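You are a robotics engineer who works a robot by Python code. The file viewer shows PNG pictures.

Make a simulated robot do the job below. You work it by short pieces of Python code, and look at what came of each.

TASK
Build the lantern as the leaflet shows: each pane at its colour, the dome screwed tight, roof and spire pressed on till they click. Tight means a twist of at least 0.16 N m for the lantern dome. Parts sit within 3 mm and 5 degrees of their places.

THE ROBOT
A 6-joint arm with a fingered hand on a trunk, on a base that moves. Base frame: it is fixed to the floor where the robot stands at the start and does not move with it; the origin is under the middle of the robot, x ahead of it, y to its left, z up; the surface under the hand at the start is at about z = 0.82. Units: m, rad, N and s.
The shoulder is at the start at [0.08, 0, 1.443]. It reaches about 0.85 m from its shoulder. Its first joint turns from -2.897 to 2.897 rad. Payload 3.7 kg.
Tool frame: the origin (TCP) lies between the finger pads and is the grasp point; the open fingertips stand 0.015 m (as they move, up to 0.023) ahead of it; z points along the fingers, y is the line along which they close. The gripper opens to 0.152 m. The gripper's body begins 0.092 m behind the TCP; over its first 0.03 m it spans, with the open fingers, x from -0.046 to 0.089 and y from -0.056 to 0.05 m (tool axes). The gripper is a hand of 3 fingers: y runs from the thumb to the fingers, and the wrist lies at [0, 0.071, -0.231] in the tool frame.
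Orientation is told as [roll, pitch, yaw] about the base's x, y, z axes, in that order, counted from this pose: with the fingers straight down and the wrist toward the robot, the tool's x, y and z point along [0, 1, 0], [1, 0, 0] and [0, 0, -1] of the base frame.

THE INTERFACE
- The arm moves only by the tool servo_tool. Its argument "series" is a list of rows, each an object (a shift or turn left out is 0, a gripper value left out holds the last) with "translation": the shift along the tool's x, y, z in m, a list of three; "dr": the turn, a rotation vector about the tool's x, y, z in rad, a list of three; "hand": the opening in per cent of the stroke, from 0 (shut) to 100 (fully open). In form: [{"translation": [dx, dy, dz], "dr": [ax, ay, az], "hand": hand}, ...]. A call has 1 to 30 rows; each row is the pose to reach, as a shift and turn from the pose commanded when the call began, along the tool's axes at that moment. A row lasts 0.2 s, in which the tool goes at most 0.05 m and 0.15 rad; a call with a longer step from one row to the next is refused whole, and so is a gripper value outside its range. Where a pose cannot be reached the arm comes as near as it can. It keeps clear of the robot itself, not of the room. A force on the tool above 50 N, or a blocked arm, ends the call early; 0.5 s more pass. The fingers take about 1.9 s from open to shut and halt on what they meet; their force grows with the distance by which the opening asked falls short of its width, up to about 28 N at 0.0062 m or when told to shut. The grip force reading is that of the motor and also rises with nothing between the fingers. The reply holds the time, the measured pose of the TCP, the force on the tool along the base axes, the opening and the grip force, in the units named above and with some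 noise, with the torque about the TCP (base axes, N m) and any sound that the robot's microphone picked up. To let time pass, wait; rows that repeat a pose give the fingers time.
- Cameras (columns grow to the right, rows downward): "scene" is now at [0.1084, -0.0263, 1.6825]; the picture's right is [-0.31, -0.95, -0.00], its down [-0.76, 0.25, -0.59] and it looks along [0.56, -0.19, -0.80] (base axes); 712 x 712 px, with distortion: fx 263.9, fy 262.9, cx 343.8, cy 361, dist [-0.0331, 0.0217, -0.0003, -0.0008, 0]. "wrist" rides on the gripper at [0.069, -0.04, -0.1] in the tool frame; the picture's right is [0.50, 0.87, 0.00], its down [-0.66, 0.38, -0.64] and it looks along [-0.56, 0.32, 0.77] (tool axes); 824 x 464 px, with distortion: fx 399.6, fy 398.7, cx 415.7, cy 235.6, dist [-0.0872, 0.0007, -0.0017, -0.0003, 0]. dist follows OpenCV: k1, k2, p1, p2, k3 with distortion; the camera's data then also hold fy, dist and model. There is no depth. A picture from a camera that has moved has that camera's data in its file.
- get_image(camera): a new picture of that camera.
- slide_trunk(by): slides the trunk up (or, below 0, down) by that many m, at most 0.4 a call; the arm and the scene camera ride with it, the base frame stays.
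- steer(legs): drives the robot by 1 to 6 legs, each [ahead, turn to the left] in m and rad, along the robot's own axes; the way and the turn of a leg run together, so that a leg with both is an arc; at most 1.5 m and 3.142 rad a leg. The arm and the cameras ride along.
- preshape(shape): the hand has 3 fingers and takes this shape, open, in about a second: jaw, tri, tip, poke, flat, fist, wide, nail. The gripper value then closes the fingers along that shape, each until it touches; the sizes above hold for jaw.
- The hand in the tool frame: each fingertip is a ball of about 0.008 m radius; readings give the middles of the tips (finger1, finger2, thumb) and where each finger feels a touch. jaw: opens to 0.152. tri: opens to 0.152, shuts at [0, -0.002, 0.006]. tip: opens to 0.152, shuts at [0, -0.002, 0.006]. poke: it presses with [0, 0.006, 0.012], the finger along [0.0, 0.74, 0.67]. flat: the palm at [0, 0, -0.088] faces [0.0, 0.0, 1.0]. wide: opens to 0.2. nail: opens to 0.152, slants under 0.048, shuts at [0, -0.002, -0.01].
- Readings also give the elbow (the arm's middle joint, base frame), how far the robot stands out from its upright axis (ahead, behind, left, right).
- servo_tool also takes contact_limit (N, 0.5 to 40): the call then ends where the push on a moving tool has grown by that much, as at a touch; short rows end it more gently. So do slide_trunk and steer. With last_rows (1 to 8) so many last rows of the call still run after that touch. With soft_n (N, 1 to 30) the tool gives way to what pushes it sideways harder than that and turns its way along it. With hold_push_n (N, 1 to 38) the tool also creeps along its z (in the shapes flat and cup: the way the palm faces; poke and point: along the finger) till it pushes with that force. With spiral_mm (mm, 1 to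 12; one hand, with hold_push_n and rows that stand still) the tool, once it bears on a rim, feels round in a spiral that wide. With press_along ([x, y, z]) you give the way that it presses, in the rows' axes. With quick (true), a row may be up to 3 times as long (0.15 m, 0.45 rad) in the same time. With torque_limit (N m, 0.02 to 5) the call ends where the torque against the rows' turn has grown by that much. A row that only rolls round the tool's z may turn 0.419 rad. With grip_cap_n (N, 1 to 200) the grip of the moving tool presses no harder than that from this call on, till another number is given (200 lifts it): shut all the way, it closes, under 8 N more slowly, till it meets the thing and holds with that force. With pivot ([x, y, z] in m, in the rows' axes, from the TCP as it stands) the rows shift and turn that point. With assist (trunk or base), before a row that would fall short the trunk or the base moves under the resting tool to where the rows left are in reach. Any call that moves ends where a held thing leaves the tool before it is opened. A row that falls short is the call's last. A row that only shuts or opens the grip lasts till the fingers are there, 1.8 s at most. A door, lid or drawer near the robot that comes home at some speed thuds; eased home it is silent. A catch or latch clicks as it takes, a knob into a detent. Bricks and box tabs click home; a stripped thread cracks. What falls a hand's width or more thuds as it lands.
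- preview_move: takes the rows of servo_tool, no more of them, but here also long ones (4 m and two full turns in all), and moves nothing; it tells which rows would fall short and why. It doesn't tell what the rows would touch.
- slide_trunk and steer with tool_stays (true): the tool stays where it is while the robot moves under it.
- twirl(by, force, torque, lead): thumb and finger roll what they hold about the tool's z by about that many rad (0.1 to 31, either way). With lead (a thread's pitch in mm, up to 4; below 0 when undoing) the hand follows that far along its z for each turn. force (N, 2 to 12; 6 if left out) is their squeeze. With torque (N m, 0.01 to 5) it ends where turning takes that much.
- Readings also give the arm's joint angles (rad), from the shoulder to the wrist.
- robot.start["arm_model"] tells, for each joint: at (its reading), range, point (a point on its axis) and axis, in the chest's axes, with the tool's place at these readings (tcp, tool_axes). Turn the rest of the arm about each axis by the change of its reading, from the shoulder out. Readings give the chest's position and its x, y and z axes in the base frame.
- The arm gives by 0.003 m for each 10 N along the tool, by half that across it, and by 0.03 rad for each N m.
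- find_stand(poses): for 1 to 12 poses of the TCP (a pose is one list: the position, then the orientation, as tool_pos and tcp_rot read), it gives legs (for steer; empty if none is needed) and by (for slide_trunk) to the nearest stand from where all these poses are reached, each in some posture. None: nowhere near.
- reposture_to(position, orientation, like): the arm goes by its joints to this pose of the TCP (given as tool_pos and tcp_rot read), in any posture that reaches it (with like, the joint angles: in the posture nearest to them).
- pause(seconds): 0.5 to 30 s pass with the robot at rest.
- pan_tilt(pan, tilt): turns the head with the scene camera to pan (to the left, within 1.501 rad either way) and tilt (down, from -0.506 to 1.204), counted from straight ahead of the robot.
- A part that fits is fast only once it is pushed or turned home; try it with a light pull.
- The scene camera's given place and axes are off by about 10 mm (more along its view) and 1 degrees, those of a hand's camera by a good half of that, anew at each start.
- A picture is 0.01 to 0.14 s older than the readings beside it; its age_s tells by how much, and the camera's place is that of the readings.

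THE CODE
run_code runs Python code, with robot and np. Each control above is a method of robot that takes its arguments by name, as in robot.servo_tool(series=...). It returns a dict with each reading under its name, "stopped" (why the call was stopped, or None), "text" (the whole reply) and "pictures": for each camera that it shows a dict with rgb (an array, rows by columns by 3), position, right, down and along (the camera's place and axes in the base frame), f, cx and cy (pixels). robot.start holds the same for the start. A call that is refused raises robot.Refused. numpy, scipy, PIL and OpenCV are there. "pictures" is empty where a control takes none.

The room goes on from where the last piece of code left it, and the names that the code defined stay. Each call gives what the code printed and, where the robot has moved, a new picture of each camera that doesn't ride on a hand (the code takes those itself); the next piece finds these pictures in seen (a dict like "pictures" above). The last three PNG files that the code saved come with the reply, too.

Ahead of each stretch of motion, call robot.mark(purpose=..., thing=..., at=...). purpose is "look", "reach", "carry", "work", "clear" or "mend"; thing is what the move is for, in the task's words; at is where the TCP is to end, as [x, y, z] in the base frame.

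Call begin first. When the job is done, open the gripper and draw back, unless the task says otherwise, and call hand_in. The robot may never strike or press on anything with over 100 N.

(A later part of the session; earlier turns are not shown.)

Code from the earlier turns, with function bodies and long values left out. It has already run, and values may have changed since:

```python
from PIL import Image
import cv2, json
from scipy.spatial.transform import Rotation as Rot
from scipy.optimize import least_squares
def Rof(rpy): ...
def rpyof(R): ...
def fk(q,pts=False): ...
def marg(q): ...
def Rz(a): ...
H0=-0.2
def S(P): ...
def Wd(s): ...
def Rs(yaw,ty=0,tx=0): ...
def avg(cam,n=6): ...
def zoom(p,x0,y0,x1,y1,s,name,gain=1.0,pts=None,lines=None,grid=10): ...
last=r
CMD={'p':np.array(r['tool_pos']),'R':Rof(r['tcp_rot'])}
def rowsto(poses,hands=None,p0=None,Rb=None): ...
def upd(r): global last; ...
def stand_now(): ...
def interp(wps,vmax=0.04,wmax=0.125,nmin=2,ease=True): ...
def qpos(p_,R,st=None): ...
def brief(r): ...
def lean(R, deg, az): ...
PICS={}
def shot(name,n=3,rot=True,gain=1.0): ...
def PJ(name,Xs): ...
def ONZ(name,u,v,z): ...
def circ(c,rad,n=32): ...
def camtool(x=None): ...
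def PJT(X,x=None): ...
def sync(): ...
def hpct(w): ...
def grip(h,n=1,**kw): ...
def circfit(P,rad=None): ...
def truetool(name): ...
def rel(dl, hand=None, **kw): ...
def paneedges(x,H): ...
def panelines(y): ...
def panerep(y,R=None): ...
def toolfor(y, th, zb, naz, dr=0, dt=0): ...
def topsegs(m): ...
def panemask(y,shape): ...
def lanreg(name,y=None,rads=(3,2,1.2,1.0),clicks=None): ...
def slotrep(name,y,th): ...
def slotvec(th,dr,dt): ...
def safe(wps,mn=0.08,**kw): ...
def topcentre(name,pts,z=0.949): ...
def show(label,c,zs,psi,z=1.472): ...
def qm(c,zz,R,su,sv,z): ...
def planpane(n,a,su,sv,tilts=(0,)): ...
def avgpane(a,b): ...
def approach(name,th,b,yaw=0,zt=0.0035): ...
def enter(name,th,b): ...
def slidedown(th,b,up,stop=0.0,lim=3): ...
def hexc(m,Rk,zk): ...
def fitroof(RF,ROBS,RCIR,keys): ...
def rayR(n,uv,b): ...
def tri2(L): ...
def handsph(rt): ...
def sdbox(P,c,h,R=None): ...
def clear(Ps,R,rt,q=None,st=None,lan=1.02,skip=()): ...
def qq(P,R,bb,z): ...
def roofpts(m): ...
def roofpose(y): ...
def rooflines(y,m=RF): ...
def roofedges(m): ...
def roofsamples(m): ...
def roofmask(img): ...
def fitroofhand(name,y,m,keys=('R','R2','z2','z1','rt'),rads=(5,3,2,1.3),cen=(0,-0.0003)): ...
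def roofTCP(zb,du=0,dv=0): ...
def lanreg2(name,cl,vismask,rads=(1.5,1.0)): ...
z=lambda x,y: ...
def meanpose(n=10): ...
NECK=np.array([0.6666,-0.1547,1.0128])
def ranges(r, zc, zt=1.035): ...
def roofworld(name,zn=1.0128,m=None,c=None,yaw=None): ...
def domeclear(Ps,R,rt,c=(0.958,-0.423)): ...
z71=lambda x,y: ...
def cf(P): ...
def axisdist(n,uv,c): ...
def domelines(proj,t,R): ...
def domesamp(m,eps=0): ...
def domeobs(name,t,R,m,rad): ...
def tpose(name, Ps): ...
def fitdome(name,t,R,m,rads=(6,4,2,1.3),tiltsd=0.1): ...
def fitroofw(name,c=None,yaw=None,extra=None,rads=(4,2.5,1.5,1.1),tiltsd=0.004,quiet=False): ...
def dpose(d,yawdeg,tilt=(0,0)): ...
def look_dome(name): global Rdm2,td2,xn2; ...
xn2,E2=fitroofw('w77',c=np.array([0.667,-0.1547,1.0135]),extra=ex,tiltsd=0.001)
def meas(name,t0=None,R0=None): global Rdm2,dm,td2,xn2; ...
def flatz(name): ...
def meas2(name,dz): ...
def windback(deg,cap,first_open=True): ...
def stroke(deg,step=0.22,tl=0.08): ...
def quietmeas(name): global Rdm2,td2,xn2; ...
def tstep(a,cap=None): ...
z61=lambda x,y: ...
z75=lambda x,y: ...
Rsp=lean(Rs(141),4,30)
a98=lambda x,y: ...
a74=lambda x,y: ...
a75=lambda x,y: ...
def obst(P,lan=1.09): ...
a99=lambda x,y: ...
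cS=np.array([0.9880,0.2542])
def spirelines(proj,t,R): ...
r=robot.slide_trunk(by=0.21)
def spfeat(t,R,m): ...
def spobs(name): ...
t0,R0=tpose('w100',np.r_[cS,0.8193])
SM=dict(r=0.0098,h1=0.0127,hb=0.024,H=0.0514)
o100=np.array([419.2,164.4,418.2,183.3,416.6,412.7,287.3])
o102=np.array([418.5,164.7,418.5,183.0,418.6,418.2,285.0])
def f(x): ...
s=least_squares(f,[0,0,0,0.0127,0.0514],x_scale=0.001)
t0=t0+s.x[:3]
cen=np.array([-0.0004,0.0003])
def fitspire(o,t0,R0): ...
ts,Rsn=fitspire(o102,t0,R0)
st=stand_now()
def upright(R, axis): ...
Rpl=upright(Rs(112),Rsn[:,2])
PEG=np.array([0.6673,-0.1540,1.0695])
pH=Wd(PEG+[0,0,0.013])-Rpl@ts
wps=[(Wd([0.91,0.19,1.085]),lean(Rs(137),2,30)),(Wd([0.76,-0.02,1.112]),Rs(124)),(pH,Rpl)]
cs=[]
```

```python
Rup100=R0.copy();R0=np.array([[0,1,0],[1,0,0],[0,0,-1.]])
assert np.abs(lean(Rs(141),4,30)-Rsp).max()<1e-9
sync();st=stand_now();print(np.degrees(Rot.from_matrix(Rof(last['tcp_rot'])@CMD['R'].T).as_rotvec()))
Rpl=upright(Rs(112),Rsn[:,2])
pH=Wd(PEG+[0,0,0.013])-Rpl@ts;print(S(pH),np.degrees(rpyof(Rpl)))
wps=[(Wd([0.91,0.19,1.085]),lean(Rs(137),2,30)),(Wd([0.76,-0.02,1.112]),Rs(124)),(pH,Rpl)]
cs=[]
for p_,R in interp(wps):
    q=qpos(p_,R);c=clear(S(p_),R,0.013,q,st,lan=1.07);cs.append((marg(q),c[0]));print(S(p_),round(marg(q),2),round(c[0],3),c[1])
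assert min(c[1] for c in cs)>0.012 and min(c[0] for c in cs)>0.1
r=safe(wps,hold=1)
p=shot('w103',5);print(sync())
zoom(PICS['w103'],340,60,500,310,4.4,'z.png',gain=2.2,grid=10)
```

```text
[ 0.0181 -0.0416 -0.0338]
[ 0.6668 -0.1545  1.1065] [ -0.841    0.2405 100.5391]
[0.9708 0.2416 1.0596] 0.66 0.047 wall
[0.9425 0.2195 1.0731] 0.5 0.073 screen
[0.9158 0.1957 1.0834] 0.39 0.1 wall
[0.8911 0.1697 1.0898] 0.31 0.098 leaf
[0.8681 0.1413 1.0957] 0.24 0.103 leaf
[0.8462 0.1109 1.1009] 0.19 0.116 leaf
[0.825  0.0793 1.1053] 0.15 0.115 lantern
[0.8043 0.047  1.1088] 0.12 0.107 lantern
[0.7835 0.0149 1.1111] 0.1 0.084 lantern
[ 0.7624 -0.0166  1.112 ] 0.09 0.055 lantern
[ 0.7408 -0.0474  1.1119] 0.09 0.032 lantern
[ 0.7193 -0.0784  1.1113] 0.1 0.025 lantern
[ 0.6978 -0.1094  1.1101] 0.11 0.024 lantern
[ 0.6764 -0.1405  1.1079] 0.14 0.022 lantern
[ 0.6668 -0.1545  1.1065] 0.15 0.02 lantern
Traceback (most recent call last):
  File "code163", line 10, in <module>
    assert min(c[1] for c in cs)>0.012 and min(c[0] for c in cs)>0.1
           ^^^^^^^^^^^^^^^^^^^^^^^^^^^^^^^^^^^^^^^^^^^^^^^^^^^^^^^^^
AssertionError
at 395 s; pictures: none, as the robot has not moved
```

```python
wps=[(Wd([0.91,0.19,1.08]),lean(Rs(143),2,30)),(Wd([0.77,-0.025,1.105]),Rs(132)),(pH,Rpl)]
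cs=[]
for p_,R in interp(wps):
    q=qpos(p_,R);c=clear(S(p_),R,0.013,q,st,lan=1.07);cs.append((round(marg(q),2),round(c[0],3)))
print(np.array(cs).T)
assert min(c[1] for c in cs)>0.012 and min(c[0] for c in cs)>0.1
r=safe(wps,hold=1)
p=shot('w103',5);print(sync())
zoom(PICS['w103'],340,60,500,310,4.4,'z.png',gain=2.2,grid=10)
```

```text
[[0.67  0.53  0.44  0.36  0.3   0.26  0.22  0.2   0.18  0.17  0.16  0.15
  0.15  0.15  0.15 ]
 [0.048 0.074 0.101 0.096 0.097 0.107 0.109 0.106 0.076 0.048 0.026 0.02
  0.02  0.02  0.02 ]]
min margin 0.15
t 398.9 stop None | S [ 0.666  -0.1547  1.1088] rpy [ -0.74   0.4  111.84] F [-1.3, 0.0, 0.0] T [0.01, -0.01, 0.01] w 0.0102 g 10.0 q [0.518, 0.22, 0.0, 2.281, -0.374, -1.859, -2.78] chest [0.328, 0.0199, 1.4749]
    touch: [[0.0057, 0.0036, 0.0055], [-0.0081, 0.0038, 0.0064], [-0.0004, -0.0073, 0.0052]]
    joints allow a turn about the tool's z of: [0.349, -0.175]
[ 0.6682 -0.155   1.1081]
at 399 s; pictures: scene, w103.png, z.png
```

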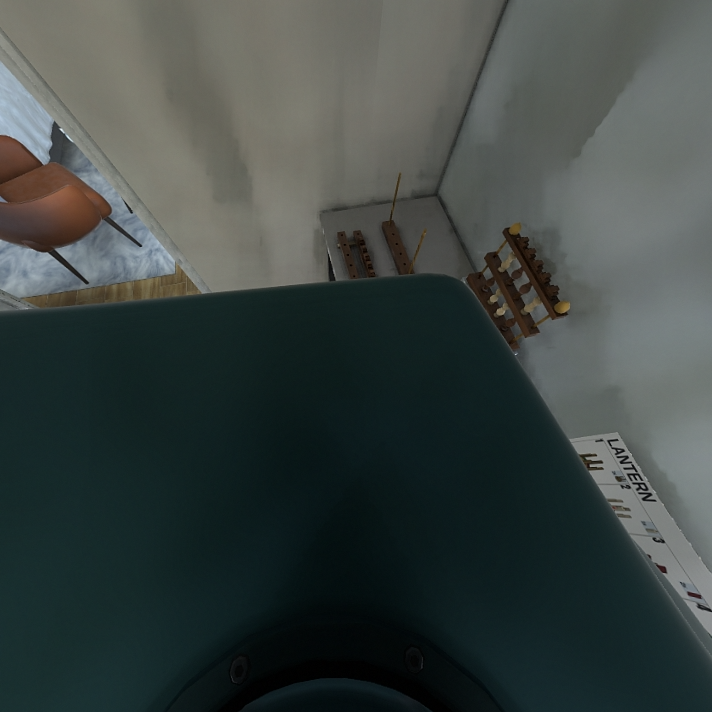

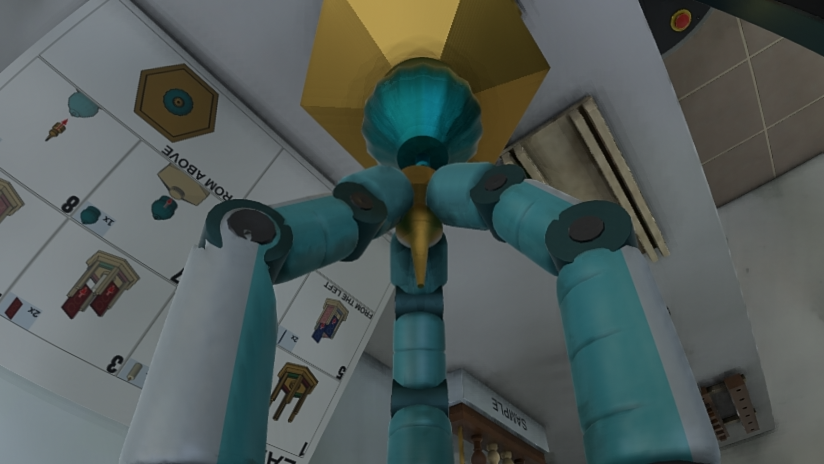

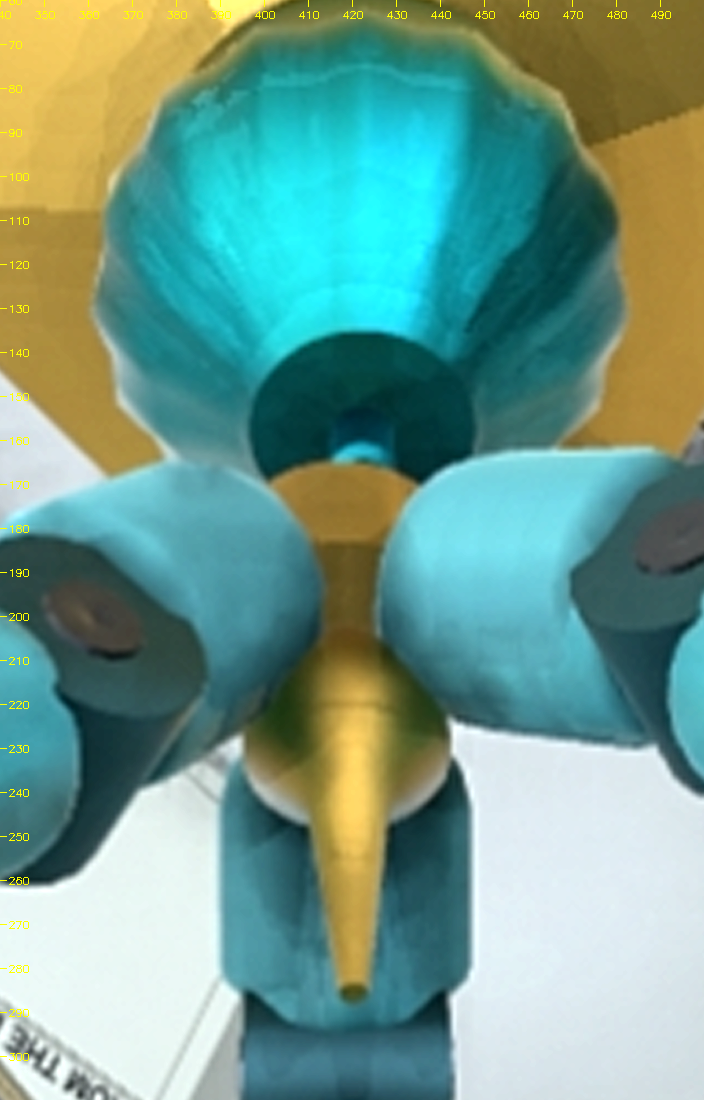

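```python
zoom(PICS['w103'],385,125,455,300,6,'z.png',gain=2.2,grid=5)
dmk=np.zeros((464,824),np.uint8);cv2.circle(dmk,(421,115),66,1,-1);dmk[158:]=1
xn4,E2=fitroofw('w103',c=xn2[:3],yaw=0.8,extra=dmk>0,tiltsd=0.001,rads=(6,4,2.5,1.5,1.1))
a103=lambda x,y:(340+x/4.4,60+y/4.4)
fl=[a103(*a) for a in [(250,430),(258,388),(285,355),(322,337),(362,331),(405,338),(442,360),(468,395),(476,435)]]
for dz_ in (0.0475,0.0485,0.0495): print(dz_,circfit([ONZ('w103',*u,xn4[2]+dz_) for u in fl]))
ts2,Rsn2=fitspire(np.array([418.3,164.8,418.8,183.0,419.0,420.2,285.5]),ts,Rsn)
tp,Rt_=truetool('w103');sb=S(tp+Rt_@ts2);print('spire base',sb,'tilt',np.degrees(S(Rt_@Rsn2[:,2])[:2]),'tool',ts2)
```

```text
w103 n 159 med 0.11 neck [ 0.6677 -0.1539  1.014 ] yaw,tilt [ 0.8132 -0.1271 -0.059 ] sd [0.0001 0.0001 0.0001 0.0006 0.0018 0.0011]
0.0475 (array([ 0.6678, -0.1534,  0.0111]), np.float64(0.00016057737947645402))
0.0485 (array([ 0.6675, -0.1538,  0.011 ]), np.float64(0.0001595226109303901))
0.0495 (array([ 0.6671, -0.1543,  0.011 ]), np.float64(0.0001584678423891244))
[ 0.1 -0.1 -0.4  0.1  0.3 -0.  -0.   0.   0.2 -0.2] [0.0002 0.0001 0.0005 0.0043 0.0063]
spire base [ 0.6687 -0.1548  1.0843] tilt [-0.5259  0.719 ] tool [-0.0002  0.0002  0.0238]
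at 399 s; pictures: z.png
```

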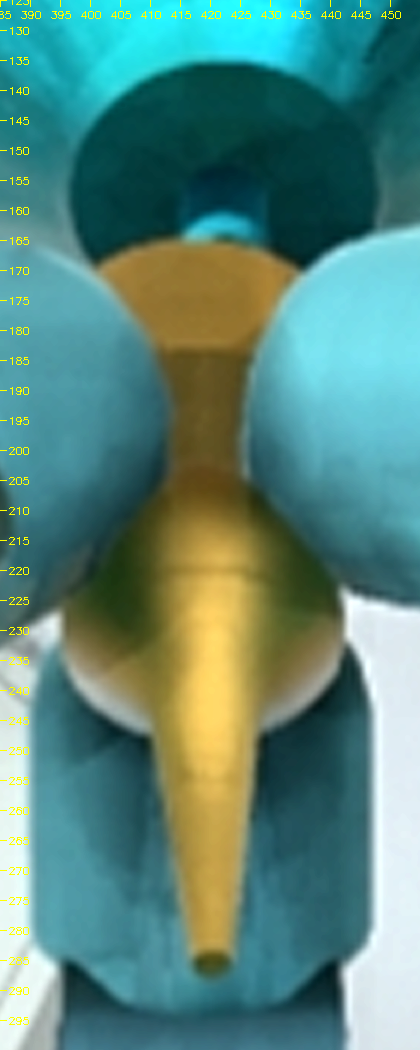

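```python
sync();Rc0=CMD['R'].copy();pB=ts2.copy();base0=CMD['p']+Rc0@pB
poses=[dpose([-0.0009*f_,0.0012*f_,-d],0,(0.72*f_,0.53*f_)) for f_,d in ((0.6,0.004),(1,0.009),(1,0.0118))]
r=robot.servo_tool(series=rowsto(poses));upd(r);brief(r)
def lookspire(name):
    global xn4
    p=shot(name,5);sync()
    c=PJ(name,[xn4[0],xn4[1],xn4[2]+0.014])[0];dmk=np.zeros((464,824),np.uint8);cv2.circle(dmk,(int(c[0]),int(c[1])),74,1,-1);dmk[158:]=1
    xn4,E2=fitroofw(name,c=xn4[:3],yaw=0.8,extra=dmk>0,tiltsd=0.001,rads=(6,4,2.5,1.5,1.1))
    tp,Rt_=truetool(name);sb=S(tp+Rt_@ts2);print('foot - flat centre (mm)',((sb-xn4[:3]-[0,0,0.0484])*1000).round(2),'tilt',np.degrees(S(Rt_@Rsn2[:,2])[:2]))
    U=PJ(name,circ([xn4[0],xn4[1],xn4[2]+0.0484],0.011))
    zoom(PICS[name],375,125,465,300,6,'z.png',gain=2.2,grid=5,pts=np.vstack([U[::2],PJT((ts2+Rsn2[:,2]*SM['H'])[None]),PJT(np.array(circ([0,0,0],0.0098))@Rsn2.T+ts2)[::2]]))
lookspire('w104')
```

```text
t 400.0 stop None | S [ 0.6663 -0.1546  1.0967] rpy [ -0.52  -0.29 112.01] F [0.6, 0.5, 0.1] T [-0.04, 0.02, -0.04] w 0.0103 g 9.4 q [0.52, 0.199, 0.0, 2.257, -0.365, -1.827, -2.765] chest [0.3281, 0.0199, 1.4749]
    touch: [[0.0059, 0.004, 0.0061], [-0.0085, 0.0037, 0.0066], [-0.0002, -0.007, 0.0065]]
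    joints allow a turn about the tool's z of: [0.524, -0.175]
w104 n 156 med 0.12 neck [ 0.6681 -0.1535  1.0138] yaw,tilt [ 0.8122 -0.0613 -0.0337] sd [0.0001 0.0001 0.0001 0.0006 0.0013 0.0009]
foot - flat centre (mm) [ 0.07  0.39 10.17] tilt [-0.0992  0.115 ]
at 400 s; pictures: scene, w104.png, z.png
```

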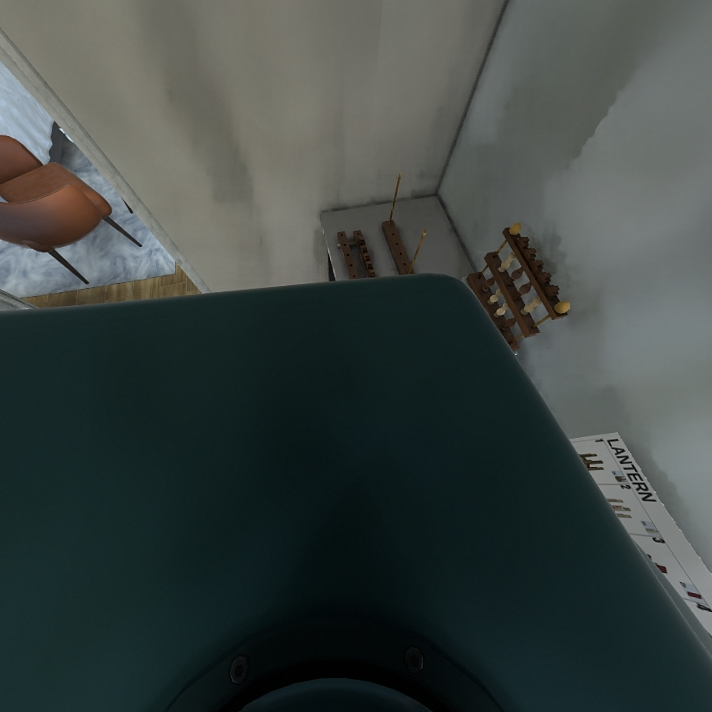

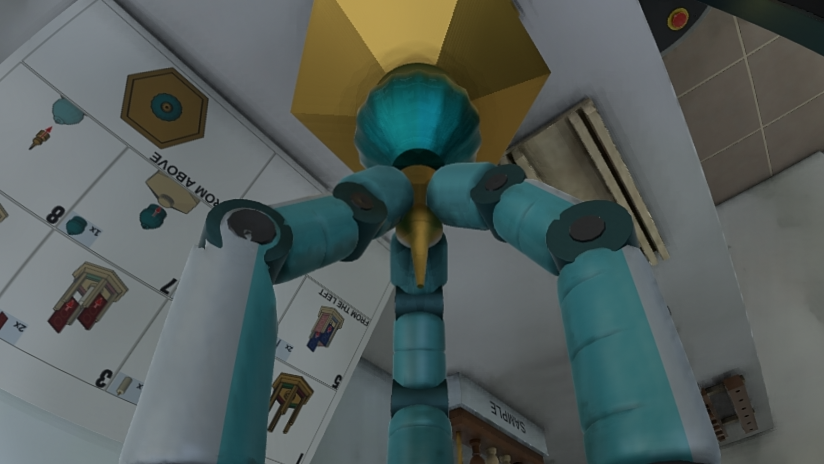

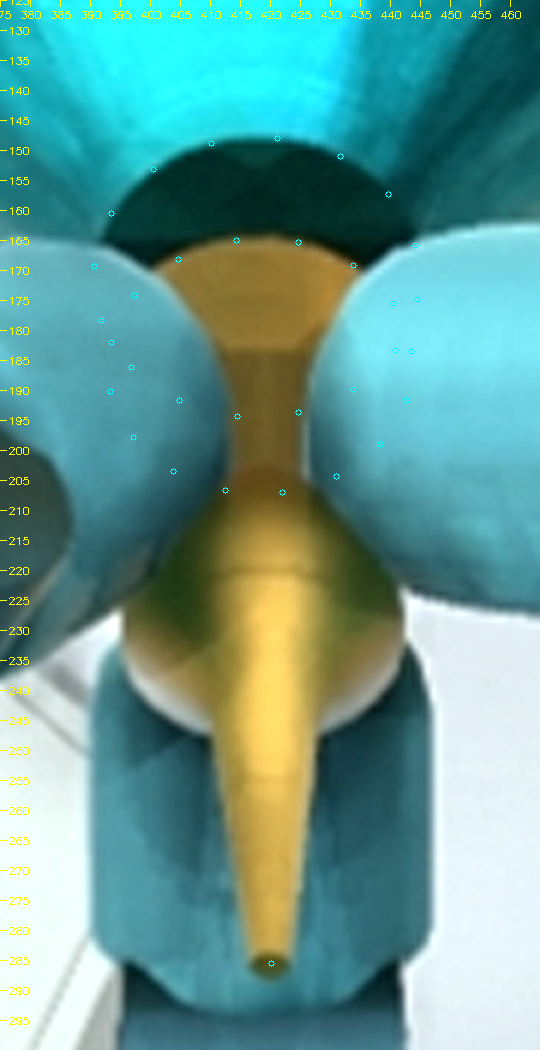

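```python
r=rel([(0,0,-0.002*k) for k in range(1,8)],contact_limit=3)
lookspire('w105')
```

```text
t 401.9 stop stopped in row 7: the force on the tool changed by as much as was asked; the commanded pose now lies on the row's line, as far along as the tool got | S [ 0.6667 -0.1543  1.0872] rpy [ -0.63  -0.29 112.01] F [0.3, 0.1, -0.8] T [0.0, 0.01, -0.01] w 0.0105 g 11.3 q [0.522, 0.176, 0.0, 2.238, -0.36, -1.789, -2.752] chest [0.3279, 0.02, 1.4749]
    touch: [[0.006, 0.0044, 0.0062], [-0.0077, 0.0042, 0.0059], [-0.0006, -0.0076, 0.0045]]
    joints allow a turn about the tool's z of: [0.524, -0.175]
    heard: snap
    stopped in row 7: the force on the tool changed by as much as was asked; the commanded pose now lies on the row's line, as far along as the tool got
w105 n 156 med 0.11 neck [ 0.6676 -0.1536  1.0139] yaw,tilt [ 0.7988 -0.0011  0.0098] sd [0.     0.0001 0.0001 0.0006 0.0009 0.0008]
foot - flat centre (mm) [-0.39 -0.06 -0.17] tilt [-0.0568 -0.0102]
at 402 s; pictures: scene, w105.png, z.png
```

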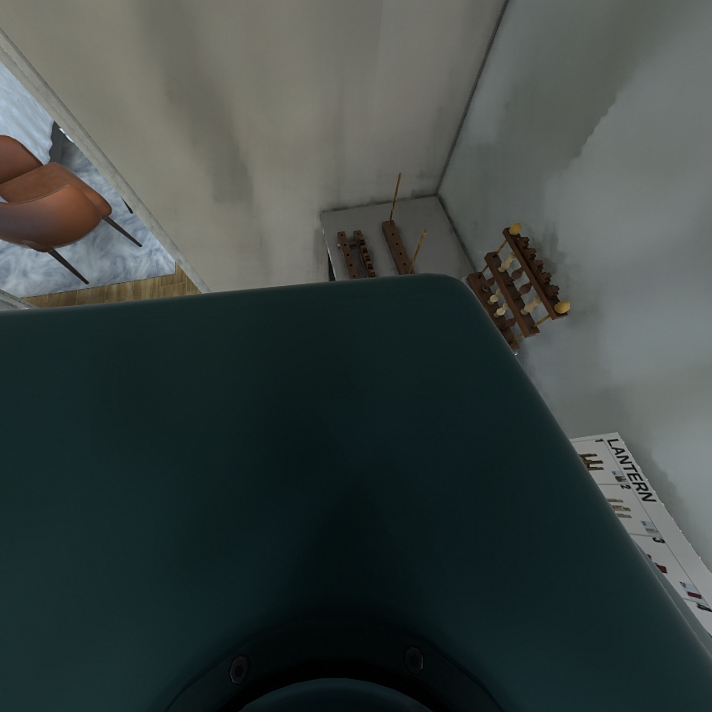

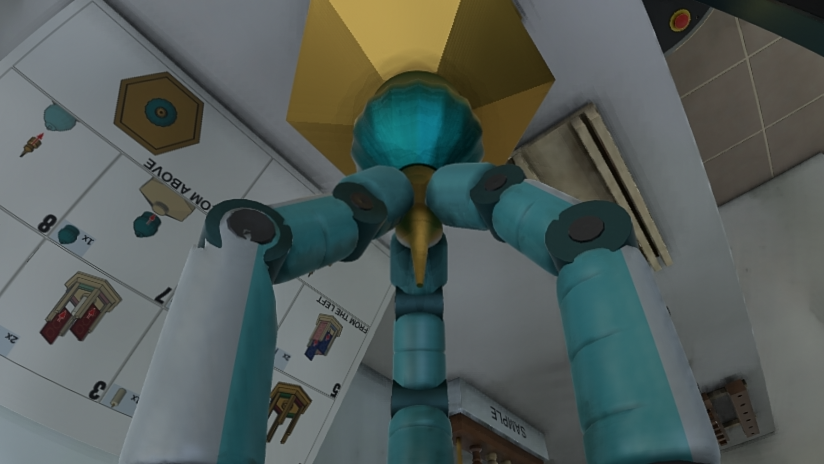

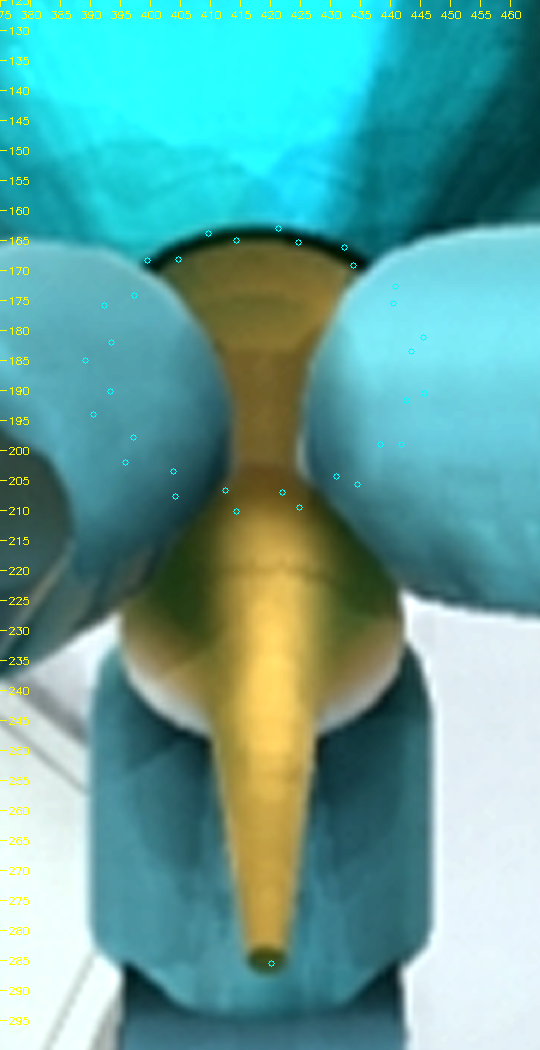

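```python
robot.mark(purpose='work',thing='spire',at=(CMD['p']+[0,0,0.001]).tolist())
r=rel([(0,0,0.001)]*3)
lookspire('w106')
```

```text
t 403.0 stop None | S [ 0.6668 -0.1543  1.0872] rpy [ -0.52  -0.29 112.01] F [-0.4, -0.1, -2.2] T [0.01, 0.0, 0.01] w 0.0104 g 14.3 q [0.522, 0.176, 0.0, 2.239, -0.36, -1.789, -2.752] chest [0.3281, 0.0197, 1.4749]
    mean force: [-0.39, 0.74, -2.5]
    touch: [[0.0067, 0.0039, 0.005], [-0.0082, 0.0037, 0.0057], [-0.001, -0.0073, 0.0048]]
    joints allow a turn about the tool's z of: [0.524, -0.175]
w106 n 156 med 0.11 neck [ 0.6676 -0.1535  1.0138] yaw,tilt [ 0.7984 -0.0133 -0.0022] sd [0.     0.0001 0.0001 0.0006 0.0009 0.0008]
foot - flat centre (mm) [-0.31 -0.14 -0.09] tilt [-0.0517 -0.0136]
at 403 s; pictures: scene, w106.png, z.png
```

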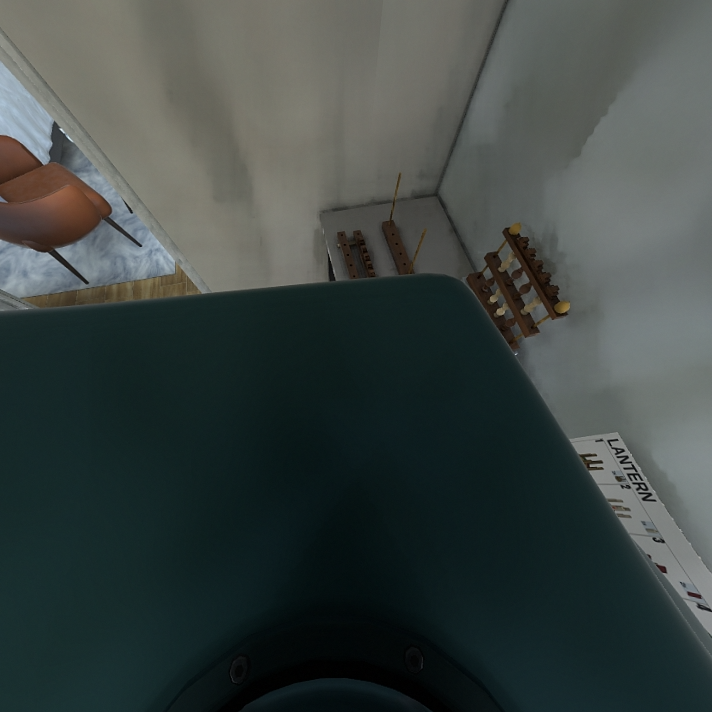

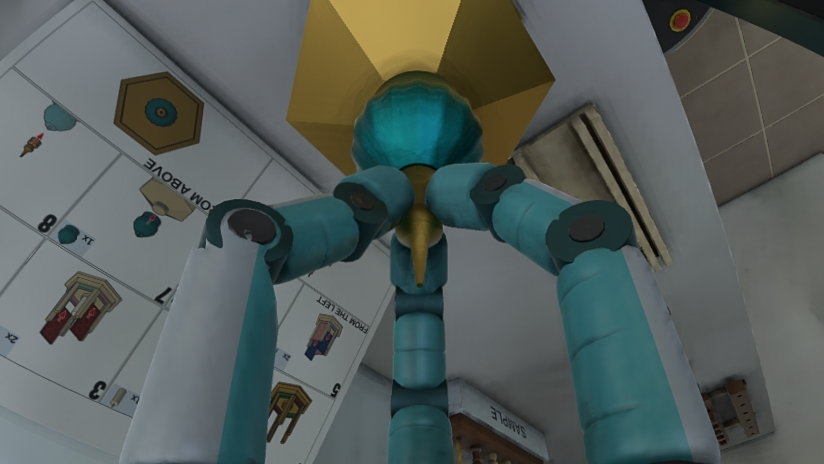

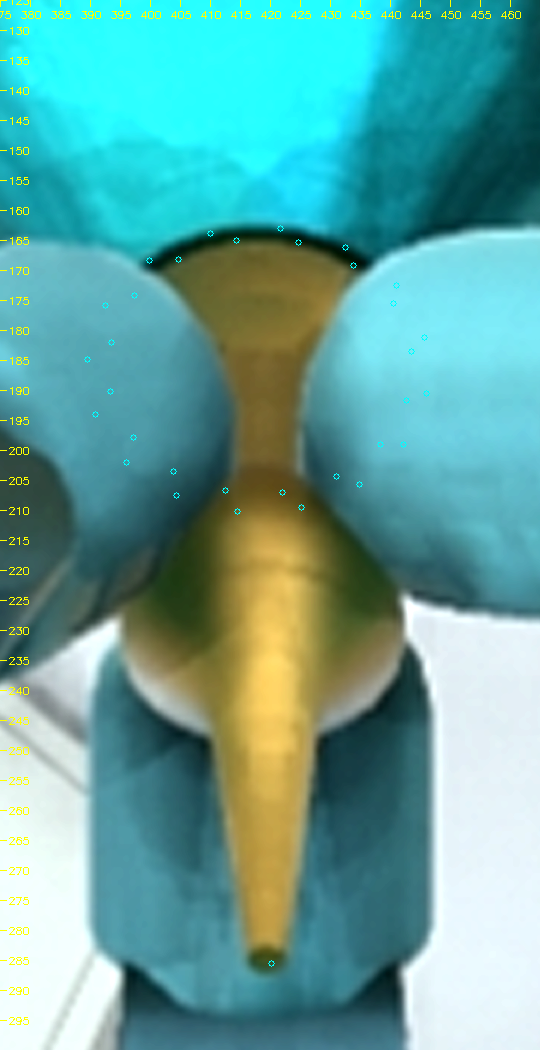

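```python
sync();Pc=S(CMD['p']);dv=np.array([np.cos(np.radians(292)),np.sin(np.radians(292)),0])
Pend=np.array([0.745,-0.345,1.135])
wps=[(Wd(Pc+dv*0.012+[0,0,0.025]),Rs(112)),(Wd(Pc+dv*0.07+[0,0,0.045]),Rs(110)),(Wd(Pend),Rs(100))]
def spclear(Ps,R,rt):
    H=handsph(rt);P=np.array(Ps)+H[:,:3]@(Rz(-H0)@R).T;rr=np.hypot(P[:,0]-0.6676,P[:,1]+0.1536)
    zz=np.linspace(1.02,1.1133,60);rp=np.interp(zz,[1.02,1.03,1.05,1.062,1.075,1.086,1.094,1.1133],[0.029,0.029,0.022,0.011,0.01,0.0083,0.003,0.001])
    return (np.hypot(np.maximum(rr[:,None]-rp[None],0),P[:,2:3]-zz[None]).min(1)-H[:,3]).min()
cs=np.array([(marg(qpos(p_,R)),spclear(S(p_),R,0.038),clear(S(p_),R,0.06,qpos(p_,R),stand_now(),skip=('lantern',))[0]) for p_,R in interp(wps,vmax=0.012)]);print(cs.T.round(3))
assert cs[:,0].min()>0.07 and cs[:,1].min()>0.01
robot.mark(purpose='clear',thing='spire',at=Wd(Pend).tolist())
r=grip(hpct(0.06),1);assert 'touch' not in r['text']
sync();r=safe(wps,mn=0.07,hand=100)
p=shot('w107',5)
```

```text
[[0.194 0.16  0.143 0.135 0.134 0.141 0.153 0.169 0.186 0.198 0.208 0.219
  0.231 0.243 0.257 0.271 0.286 0.303 0.32  0.329]
 [0.018 0.019 0.021 0.021 0.025 0.032 0.041 0.051 0.06  0.07  0.079 0.089
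  0.099 0.109 0.119 0.129 0.14  0.151 0.161 0.166]
 [0.245 0.249 0.25  0.25  0.248 0.246 0.242 0.239 0.235 0.231 0.226 0.222
  0.218 0.214 0.209 0.205 0.2   0.196 0.191 0.186]]
t 404.5 stop None | S [ 0.666  -0.1553  1.087 ] rpy [ -0.52  -0.17 112.01] F [0.5, 0.1, 0.5] T [0.01, 0.03, 0.0] w 0.0588 g 0.0 q [0.522, 0.178, 0.0, 2.239, -0.361, -1.791, -2.752] chest [0.328, 0.0199, 1.4749]
    mean force: [0.02, 0.13, -0.53]
    joints allow a turn about the tool's z of: [0.524, -0.175]
[[0.0327, 0.0193, 0.006], [-0.0332, 0.0187, 0.006], [0.0001, -0.0377, 0.0057]]
min margin 0.14
t 406.6 stop None | S [ 0.7452 -0.3454  1.1345] rpy [  0.23  -0.34 100.1 ] F [0.0, -0.7, 0.6] T [-0.01, 0.04, 0.03] w 0.1513 g 0.0 q [0.724, 0.737, 0.0, 1.442, -0.361, -1.573, -2.676] chest [0.3274, 0.0191, 1.4748]
    joints allow a turn about the tool's z of: [1.222, -0.349]
at 407 s; pictures: scene, w107.png
```

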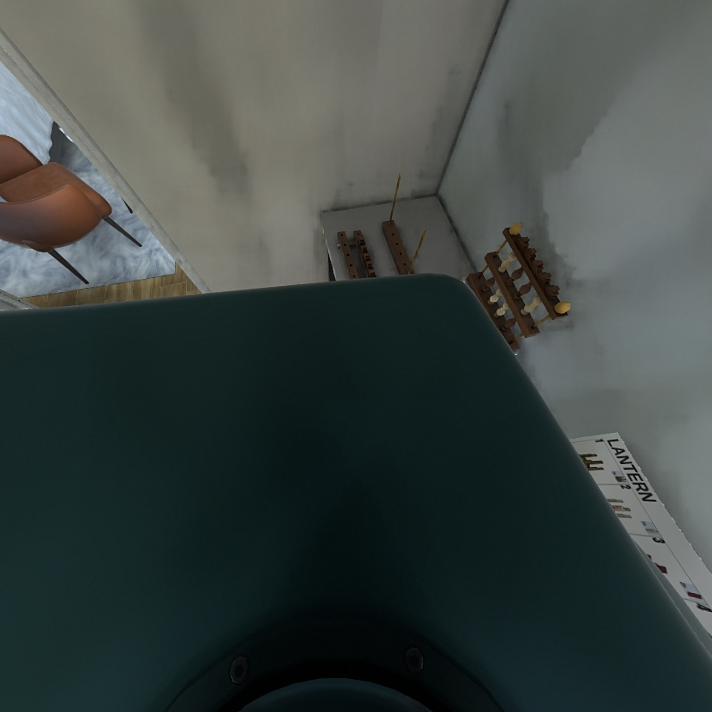

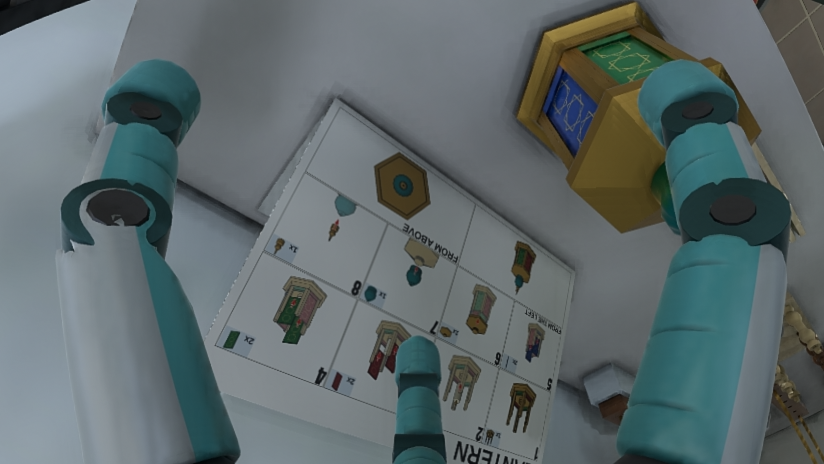

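```python
robot.mark(purpose='look',thing='lantern',at=list(map(float,last['tool_pos'])))
r=robot.pan_tilt(pan=-0.55,tilt=0.9);upd(r)
ps_=avg('scene',6);PICS['s10']=ps_
U=PJ('s10',[[0.6676,-0.1536,z_] for z_ in (0.821,1.0622,1.1133)]);print(U)
c=U[[0,2]].mean(0)
zoom(ps_,c[0]-75,c[1]-75,c[0]+75,c[1]+75,6.5,'z.png',gain=1.5,grid=20)
```

```text
[[338.5391 447.3722]
 [338.089  416.349 ]
 [337.9602 407.4927]]
at 409 s; pictures: scene, z.png
```

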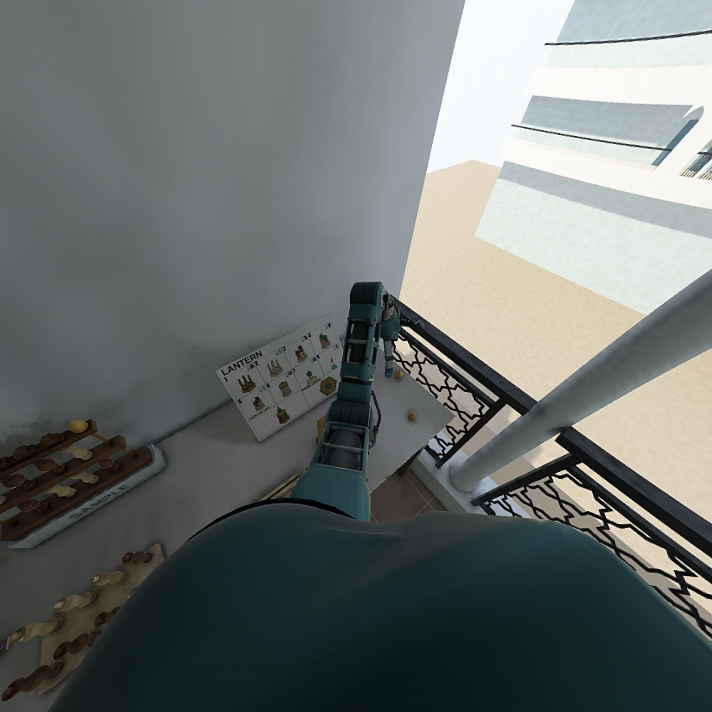

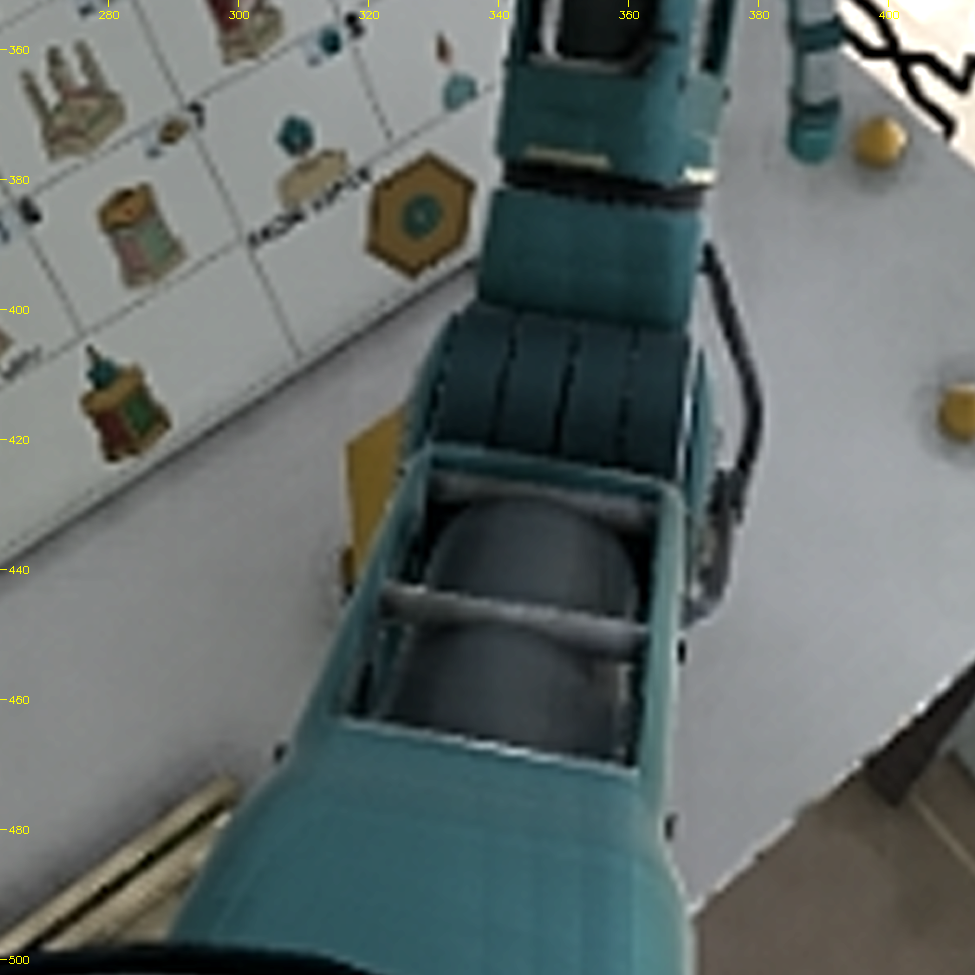

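```python
def armgap(p_,R):
    st=stand_now();q=qpos(p_,R);_,_,J,_=fk(q,True);J=np.array([S(Rz(st[2])@j+[st[0],st[1],st[3]]) for j in J])
    ex=np.array([J[2]+f_*(J[4]-J[2]) for f_ in np.linspace(0,1,12)]+[J[1]+f_*(J[2]-J[1]) for f_ in np.linspace(0,1,12)])
    return np.linalg.norm(ex-[0.6676,-0.1536,1.1133],axis=1).min()
sync();print('axis-to-tip gap now',armgap(CMD['p'],CMD['R']),last['elbow'],[round(armgap(*w),3) for w in wps])
occ2=np.zeros((464,824),np.uint8)
for pl in ([(100,58),(203,58),(175,250),(245,464),(80,464),(52,240)],[(638,58),(740,58),(792,240),(765,464),(615,464),(668,230)],[(394,335),(443,335),(448,464),(390,464)]): cv2.fillPoly(occ2,[np.array(pl,np.int32)],1)
LPt=np.array([Wd([0.6676+a,-0.1536+b_,z_]) for z_,rr in ((0.83,0.08),(0.97,0.07),(1.03,0.028),(1.07,0.01),(1.11,0.003)) for a,b_ in ((rr,0),(-rr,0),(0,rr),(0,-rr))])
for P in [(0.60,-0.36,1.14),(0.56,-0.36,1.14),(0.52,-0.36,1.14),(0.5,-0.33,1.14),(0.55,-0.40,1.15),(0.48,-0.38,1.14)]:
    for psi in (60,70,80,90):
        q=qpos(Wd(P),Rs(psi));U=PJT((LPt-Wd(P))@Rs(psi));ins=(U[:,0]>3)&(U[:,0]<820)&(U[:,1]>3)&(U[:,1]<460);v=ins.copy();v[ins]=occ2[U[ins,1].astype(int),U[ins,0].astype(int)]==0
        if q is not None and marg(q)>0.08: print(P,psi,round(marg(q),2),v.reshape(5,4).sum(1),round(armgap(Wd(P),Rs(psi)),3))
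```

```text
axis-to-tip gap now 0.1663829273145166 [0.5386, -0.2226, 1.2442] [np.float64(0.198), np.float64(0.176), np.float64(0.166)]
(0.6, -0.36, 1.14) 60 0.13 [3 2 0 0 2] 0.183
(0.6, -0.36, 1.14) 70 0.19 [4 2 2 0 0] 0.186
(0.6, -0.36, 1.14) 80 0.23 [4 3 3 2 0] 0.189
(0.6, -0.36, 1.14) 90 0.21 [4 4 4 4 4] 0.193
(0.56, -0.36, 1.14) 60 0.12 [3 2 1 0 0] 0.196
(0.56, -0.36, 1.14) 70 0.17 [4 2 2 0 0] 0.2
(0.56, -0.36, 1.14) 80 0.22 [4 4 4 4 0] 0.204
(0.56, -0.36, 1.14) 90 0.14 [4 4 4 4 4] 0.209
(0.52, -0.36, 1.14) 60 0.12 [4 2 1 0 0] 0.211
(0.52, -0.36, 1.14) 70 0.17 [4 3 4 2 0] 0.216
(0.52, -0.36, 1.14) 80 0.2 [4 4 4 4 4] 0.221
(0.5, -0.33, 1.14) 70 0.11 [4 4 4 4 4] 0.224
(0.5, -0.33, 1.14) 80 0.14 [4 4 4 4 4] 0.23
(0.55, -0.4, 1.15) 60 0.19 [2 2 0 0 2] 0.207
(0.55, -0.4, 1.15) 70 0.24 [4 2 1 0 0] 0.21
(0.55, -0.4, 1.15) 80 0.25 [4 4 3 2 0] 0.214
(0.55, -0.4, 1.15) 90 0.11 [4 4 4 4 4] 0.218
(0.48, -0.38, 1.14) 60 0.17 [4 2 1 0 0] 0.231
(0.48, -0.38, 1.14) 70 0.21 [4 3 3 2 0] 0.235
(0.48, -0.38, 1.14) 80 0.13 [4 4 4 4 4] 0.24
at 409 s; pictures: none, as the robot has not moved
```

```python
Pend=np.array([0.52,-0.36,1.14])
robot.mark(purpose='clear',thing='lantern',at=Wd(Pend).tolist())
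wps=[(Wd(Pend),Rs(80))]
print([round(spclear(S(p_),R,0.084),3) for p_,R in interp(wps)],[round(clear(S(p_),R,0.084,qpos(p_,R),stand_now(),skip=('lantern',))[0],3) for p_,R in interp(wps)])
r=safe(wps)
p=shot('w108',5)
U=PJ('w108',[[0.6676,-0.1536,z_] for z_ in (0.821,1.0622,1.1133)]);print(U)
c=U[[0,2]].mean(0)
zoom(p,c[0]-140,c[1]-170,c[0]+140,c[1]+150,3.2,'z.png',gain=1.7,grid=40,pts=U[1:])
```

```text
[np.float64(0.152), np.float64(0.158), np.float64(0.152), np.float64(0.151), np.float64(0.157), np.float64(0.17), np.float64(0.178)] [np.float64(0.171), np.float64(0.168), np.float64(0.166), np.float64(0.163), np.float64(0.161), np.float64(0.16), np.float64(0.159)]
min margin 0.20
t 411.1 stop None | S [ 0.5213 -0.3579  1.1412] rpy [ 0.23  0.   79.98] F [0.3, -0.1, -0.1] T [0.0, 0.01, 0.03] w 0.1513 g 0.1 q [1.126, 0.504, 0.0, 1.941, -0.346, -1.806, -2.803] chest [0.3272, 0.0186, 1.4748]
    joints allow a turn about the tool's z of: [0.698, -0.175]
[[524.6056 196.3104]
 [584.1822 358.0629]
 [604.1631 415.3916]]
at 411 s; pictures: scene, w108.png, z.png
```

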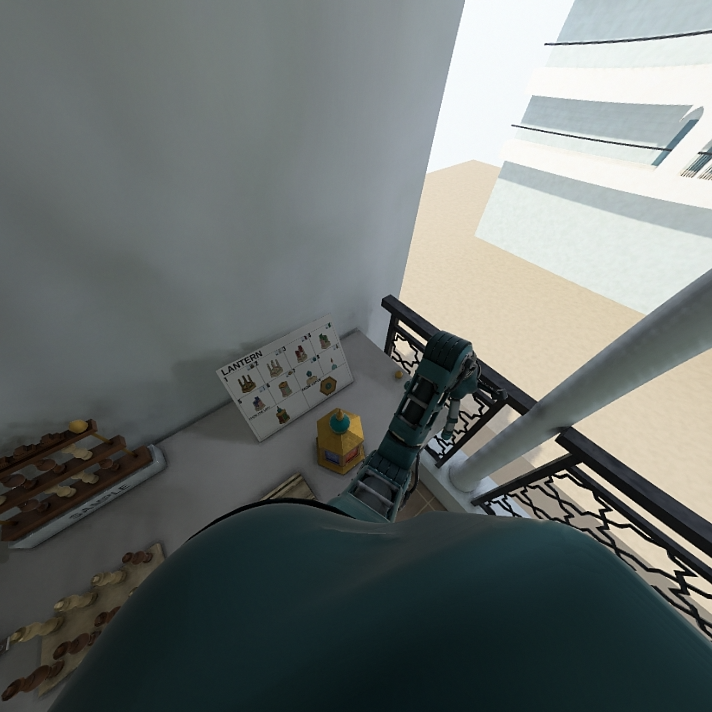

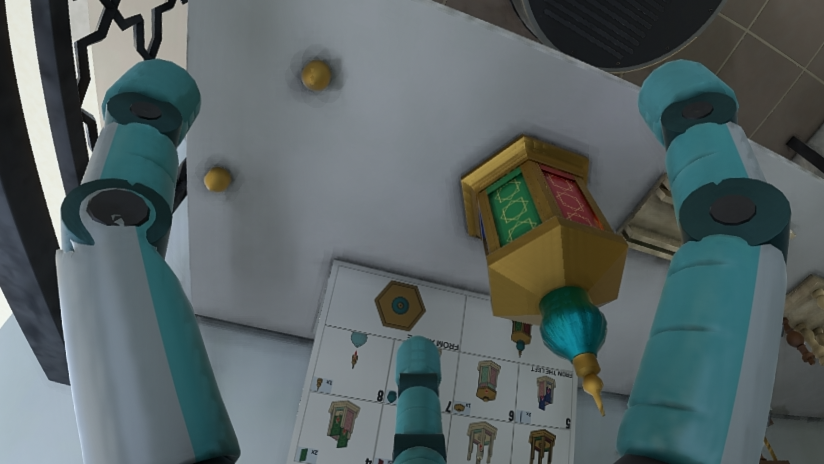

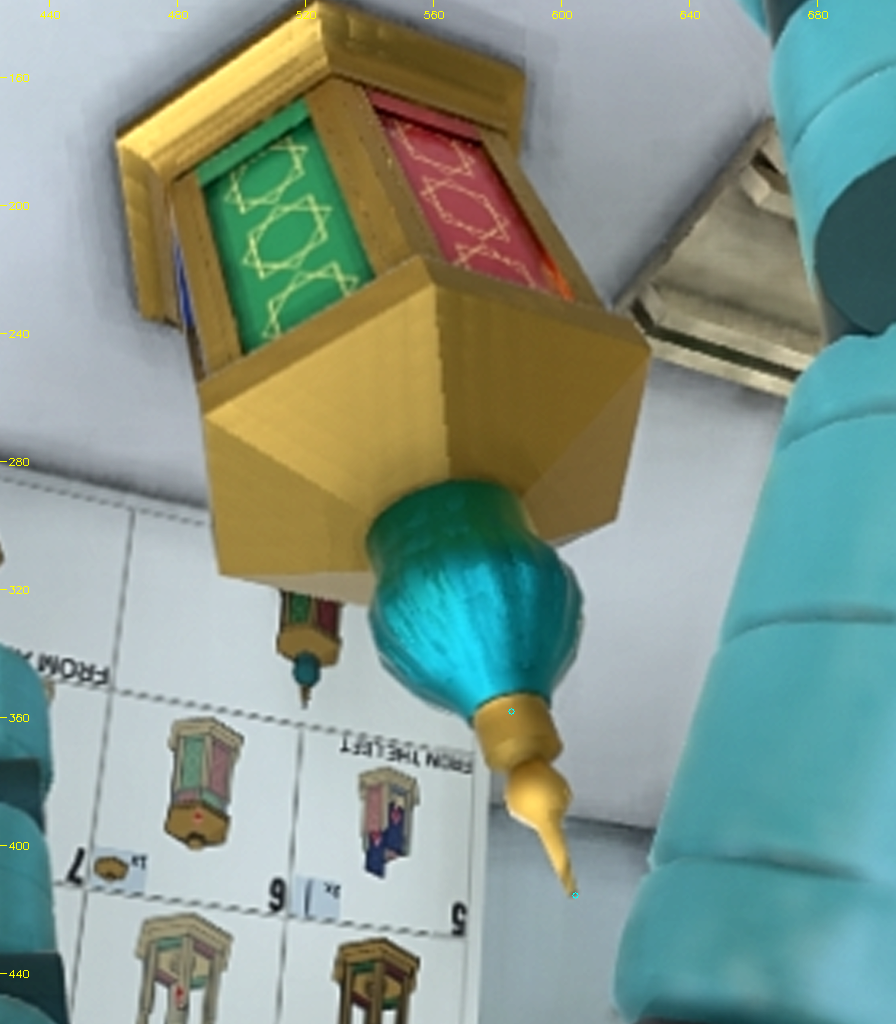

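```python
B=[ONZ('w108',316,75,0.835),ONZ('w108',218,180,0.835)];print(B)
tiles=[]
for n in ('w0','w1','w2','s1','s3'):
    for X in B:
        u=PJ(n,X)[0];a=PICS[n]['rgb'];s_=4;Mx=np.array([[s_,0,-(u[0]-30)*s_],[0,s_,-(u[1]-30)*s_]],float)
        im=np.ascontiguousarray(np.clip(cv2.warpAffine(a,Mx,(240,240),flags=cv2.INTER_CUBIC)*1.5,0,255).astype(np.uint8));cv2.putText(im,n,(5,20),0,0.6,(255,255,0),1);cv2.circle(im,(120,120),3,(255,0,255),1);tiles.append(im)
Image.fromarray(np.vstack([np.hstack(tiles[0::2]),np.hstack(tiles[1::2])])).save('z.png')
```

```text
[array([ 0.5996, -0.4365,  0.835 ]), array([ 0.7642, -0.5266,  0.835 ])]
at 411 s; pictures: z.png
```

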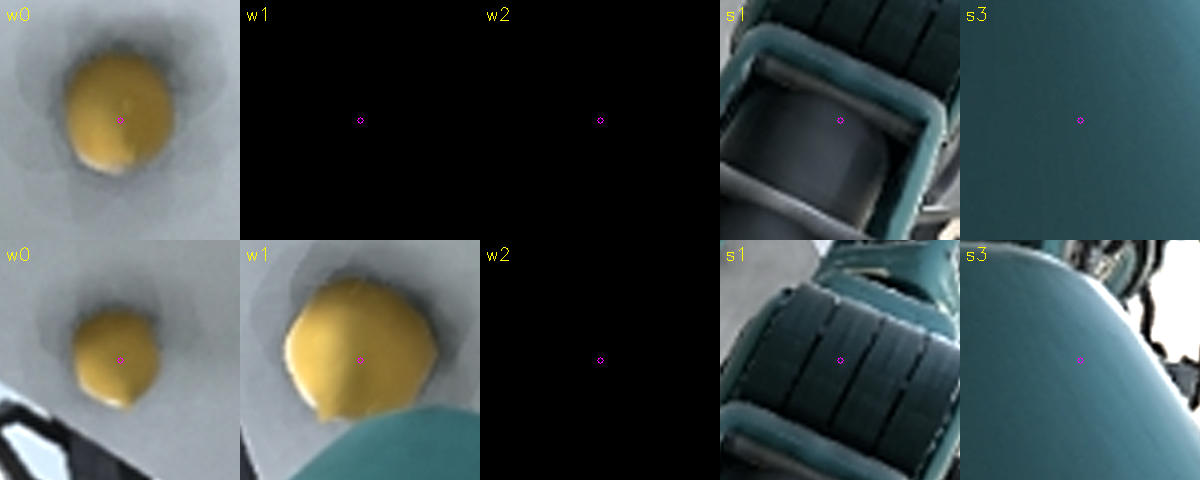

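Request:
hand_in()

```text
Handed in.
```

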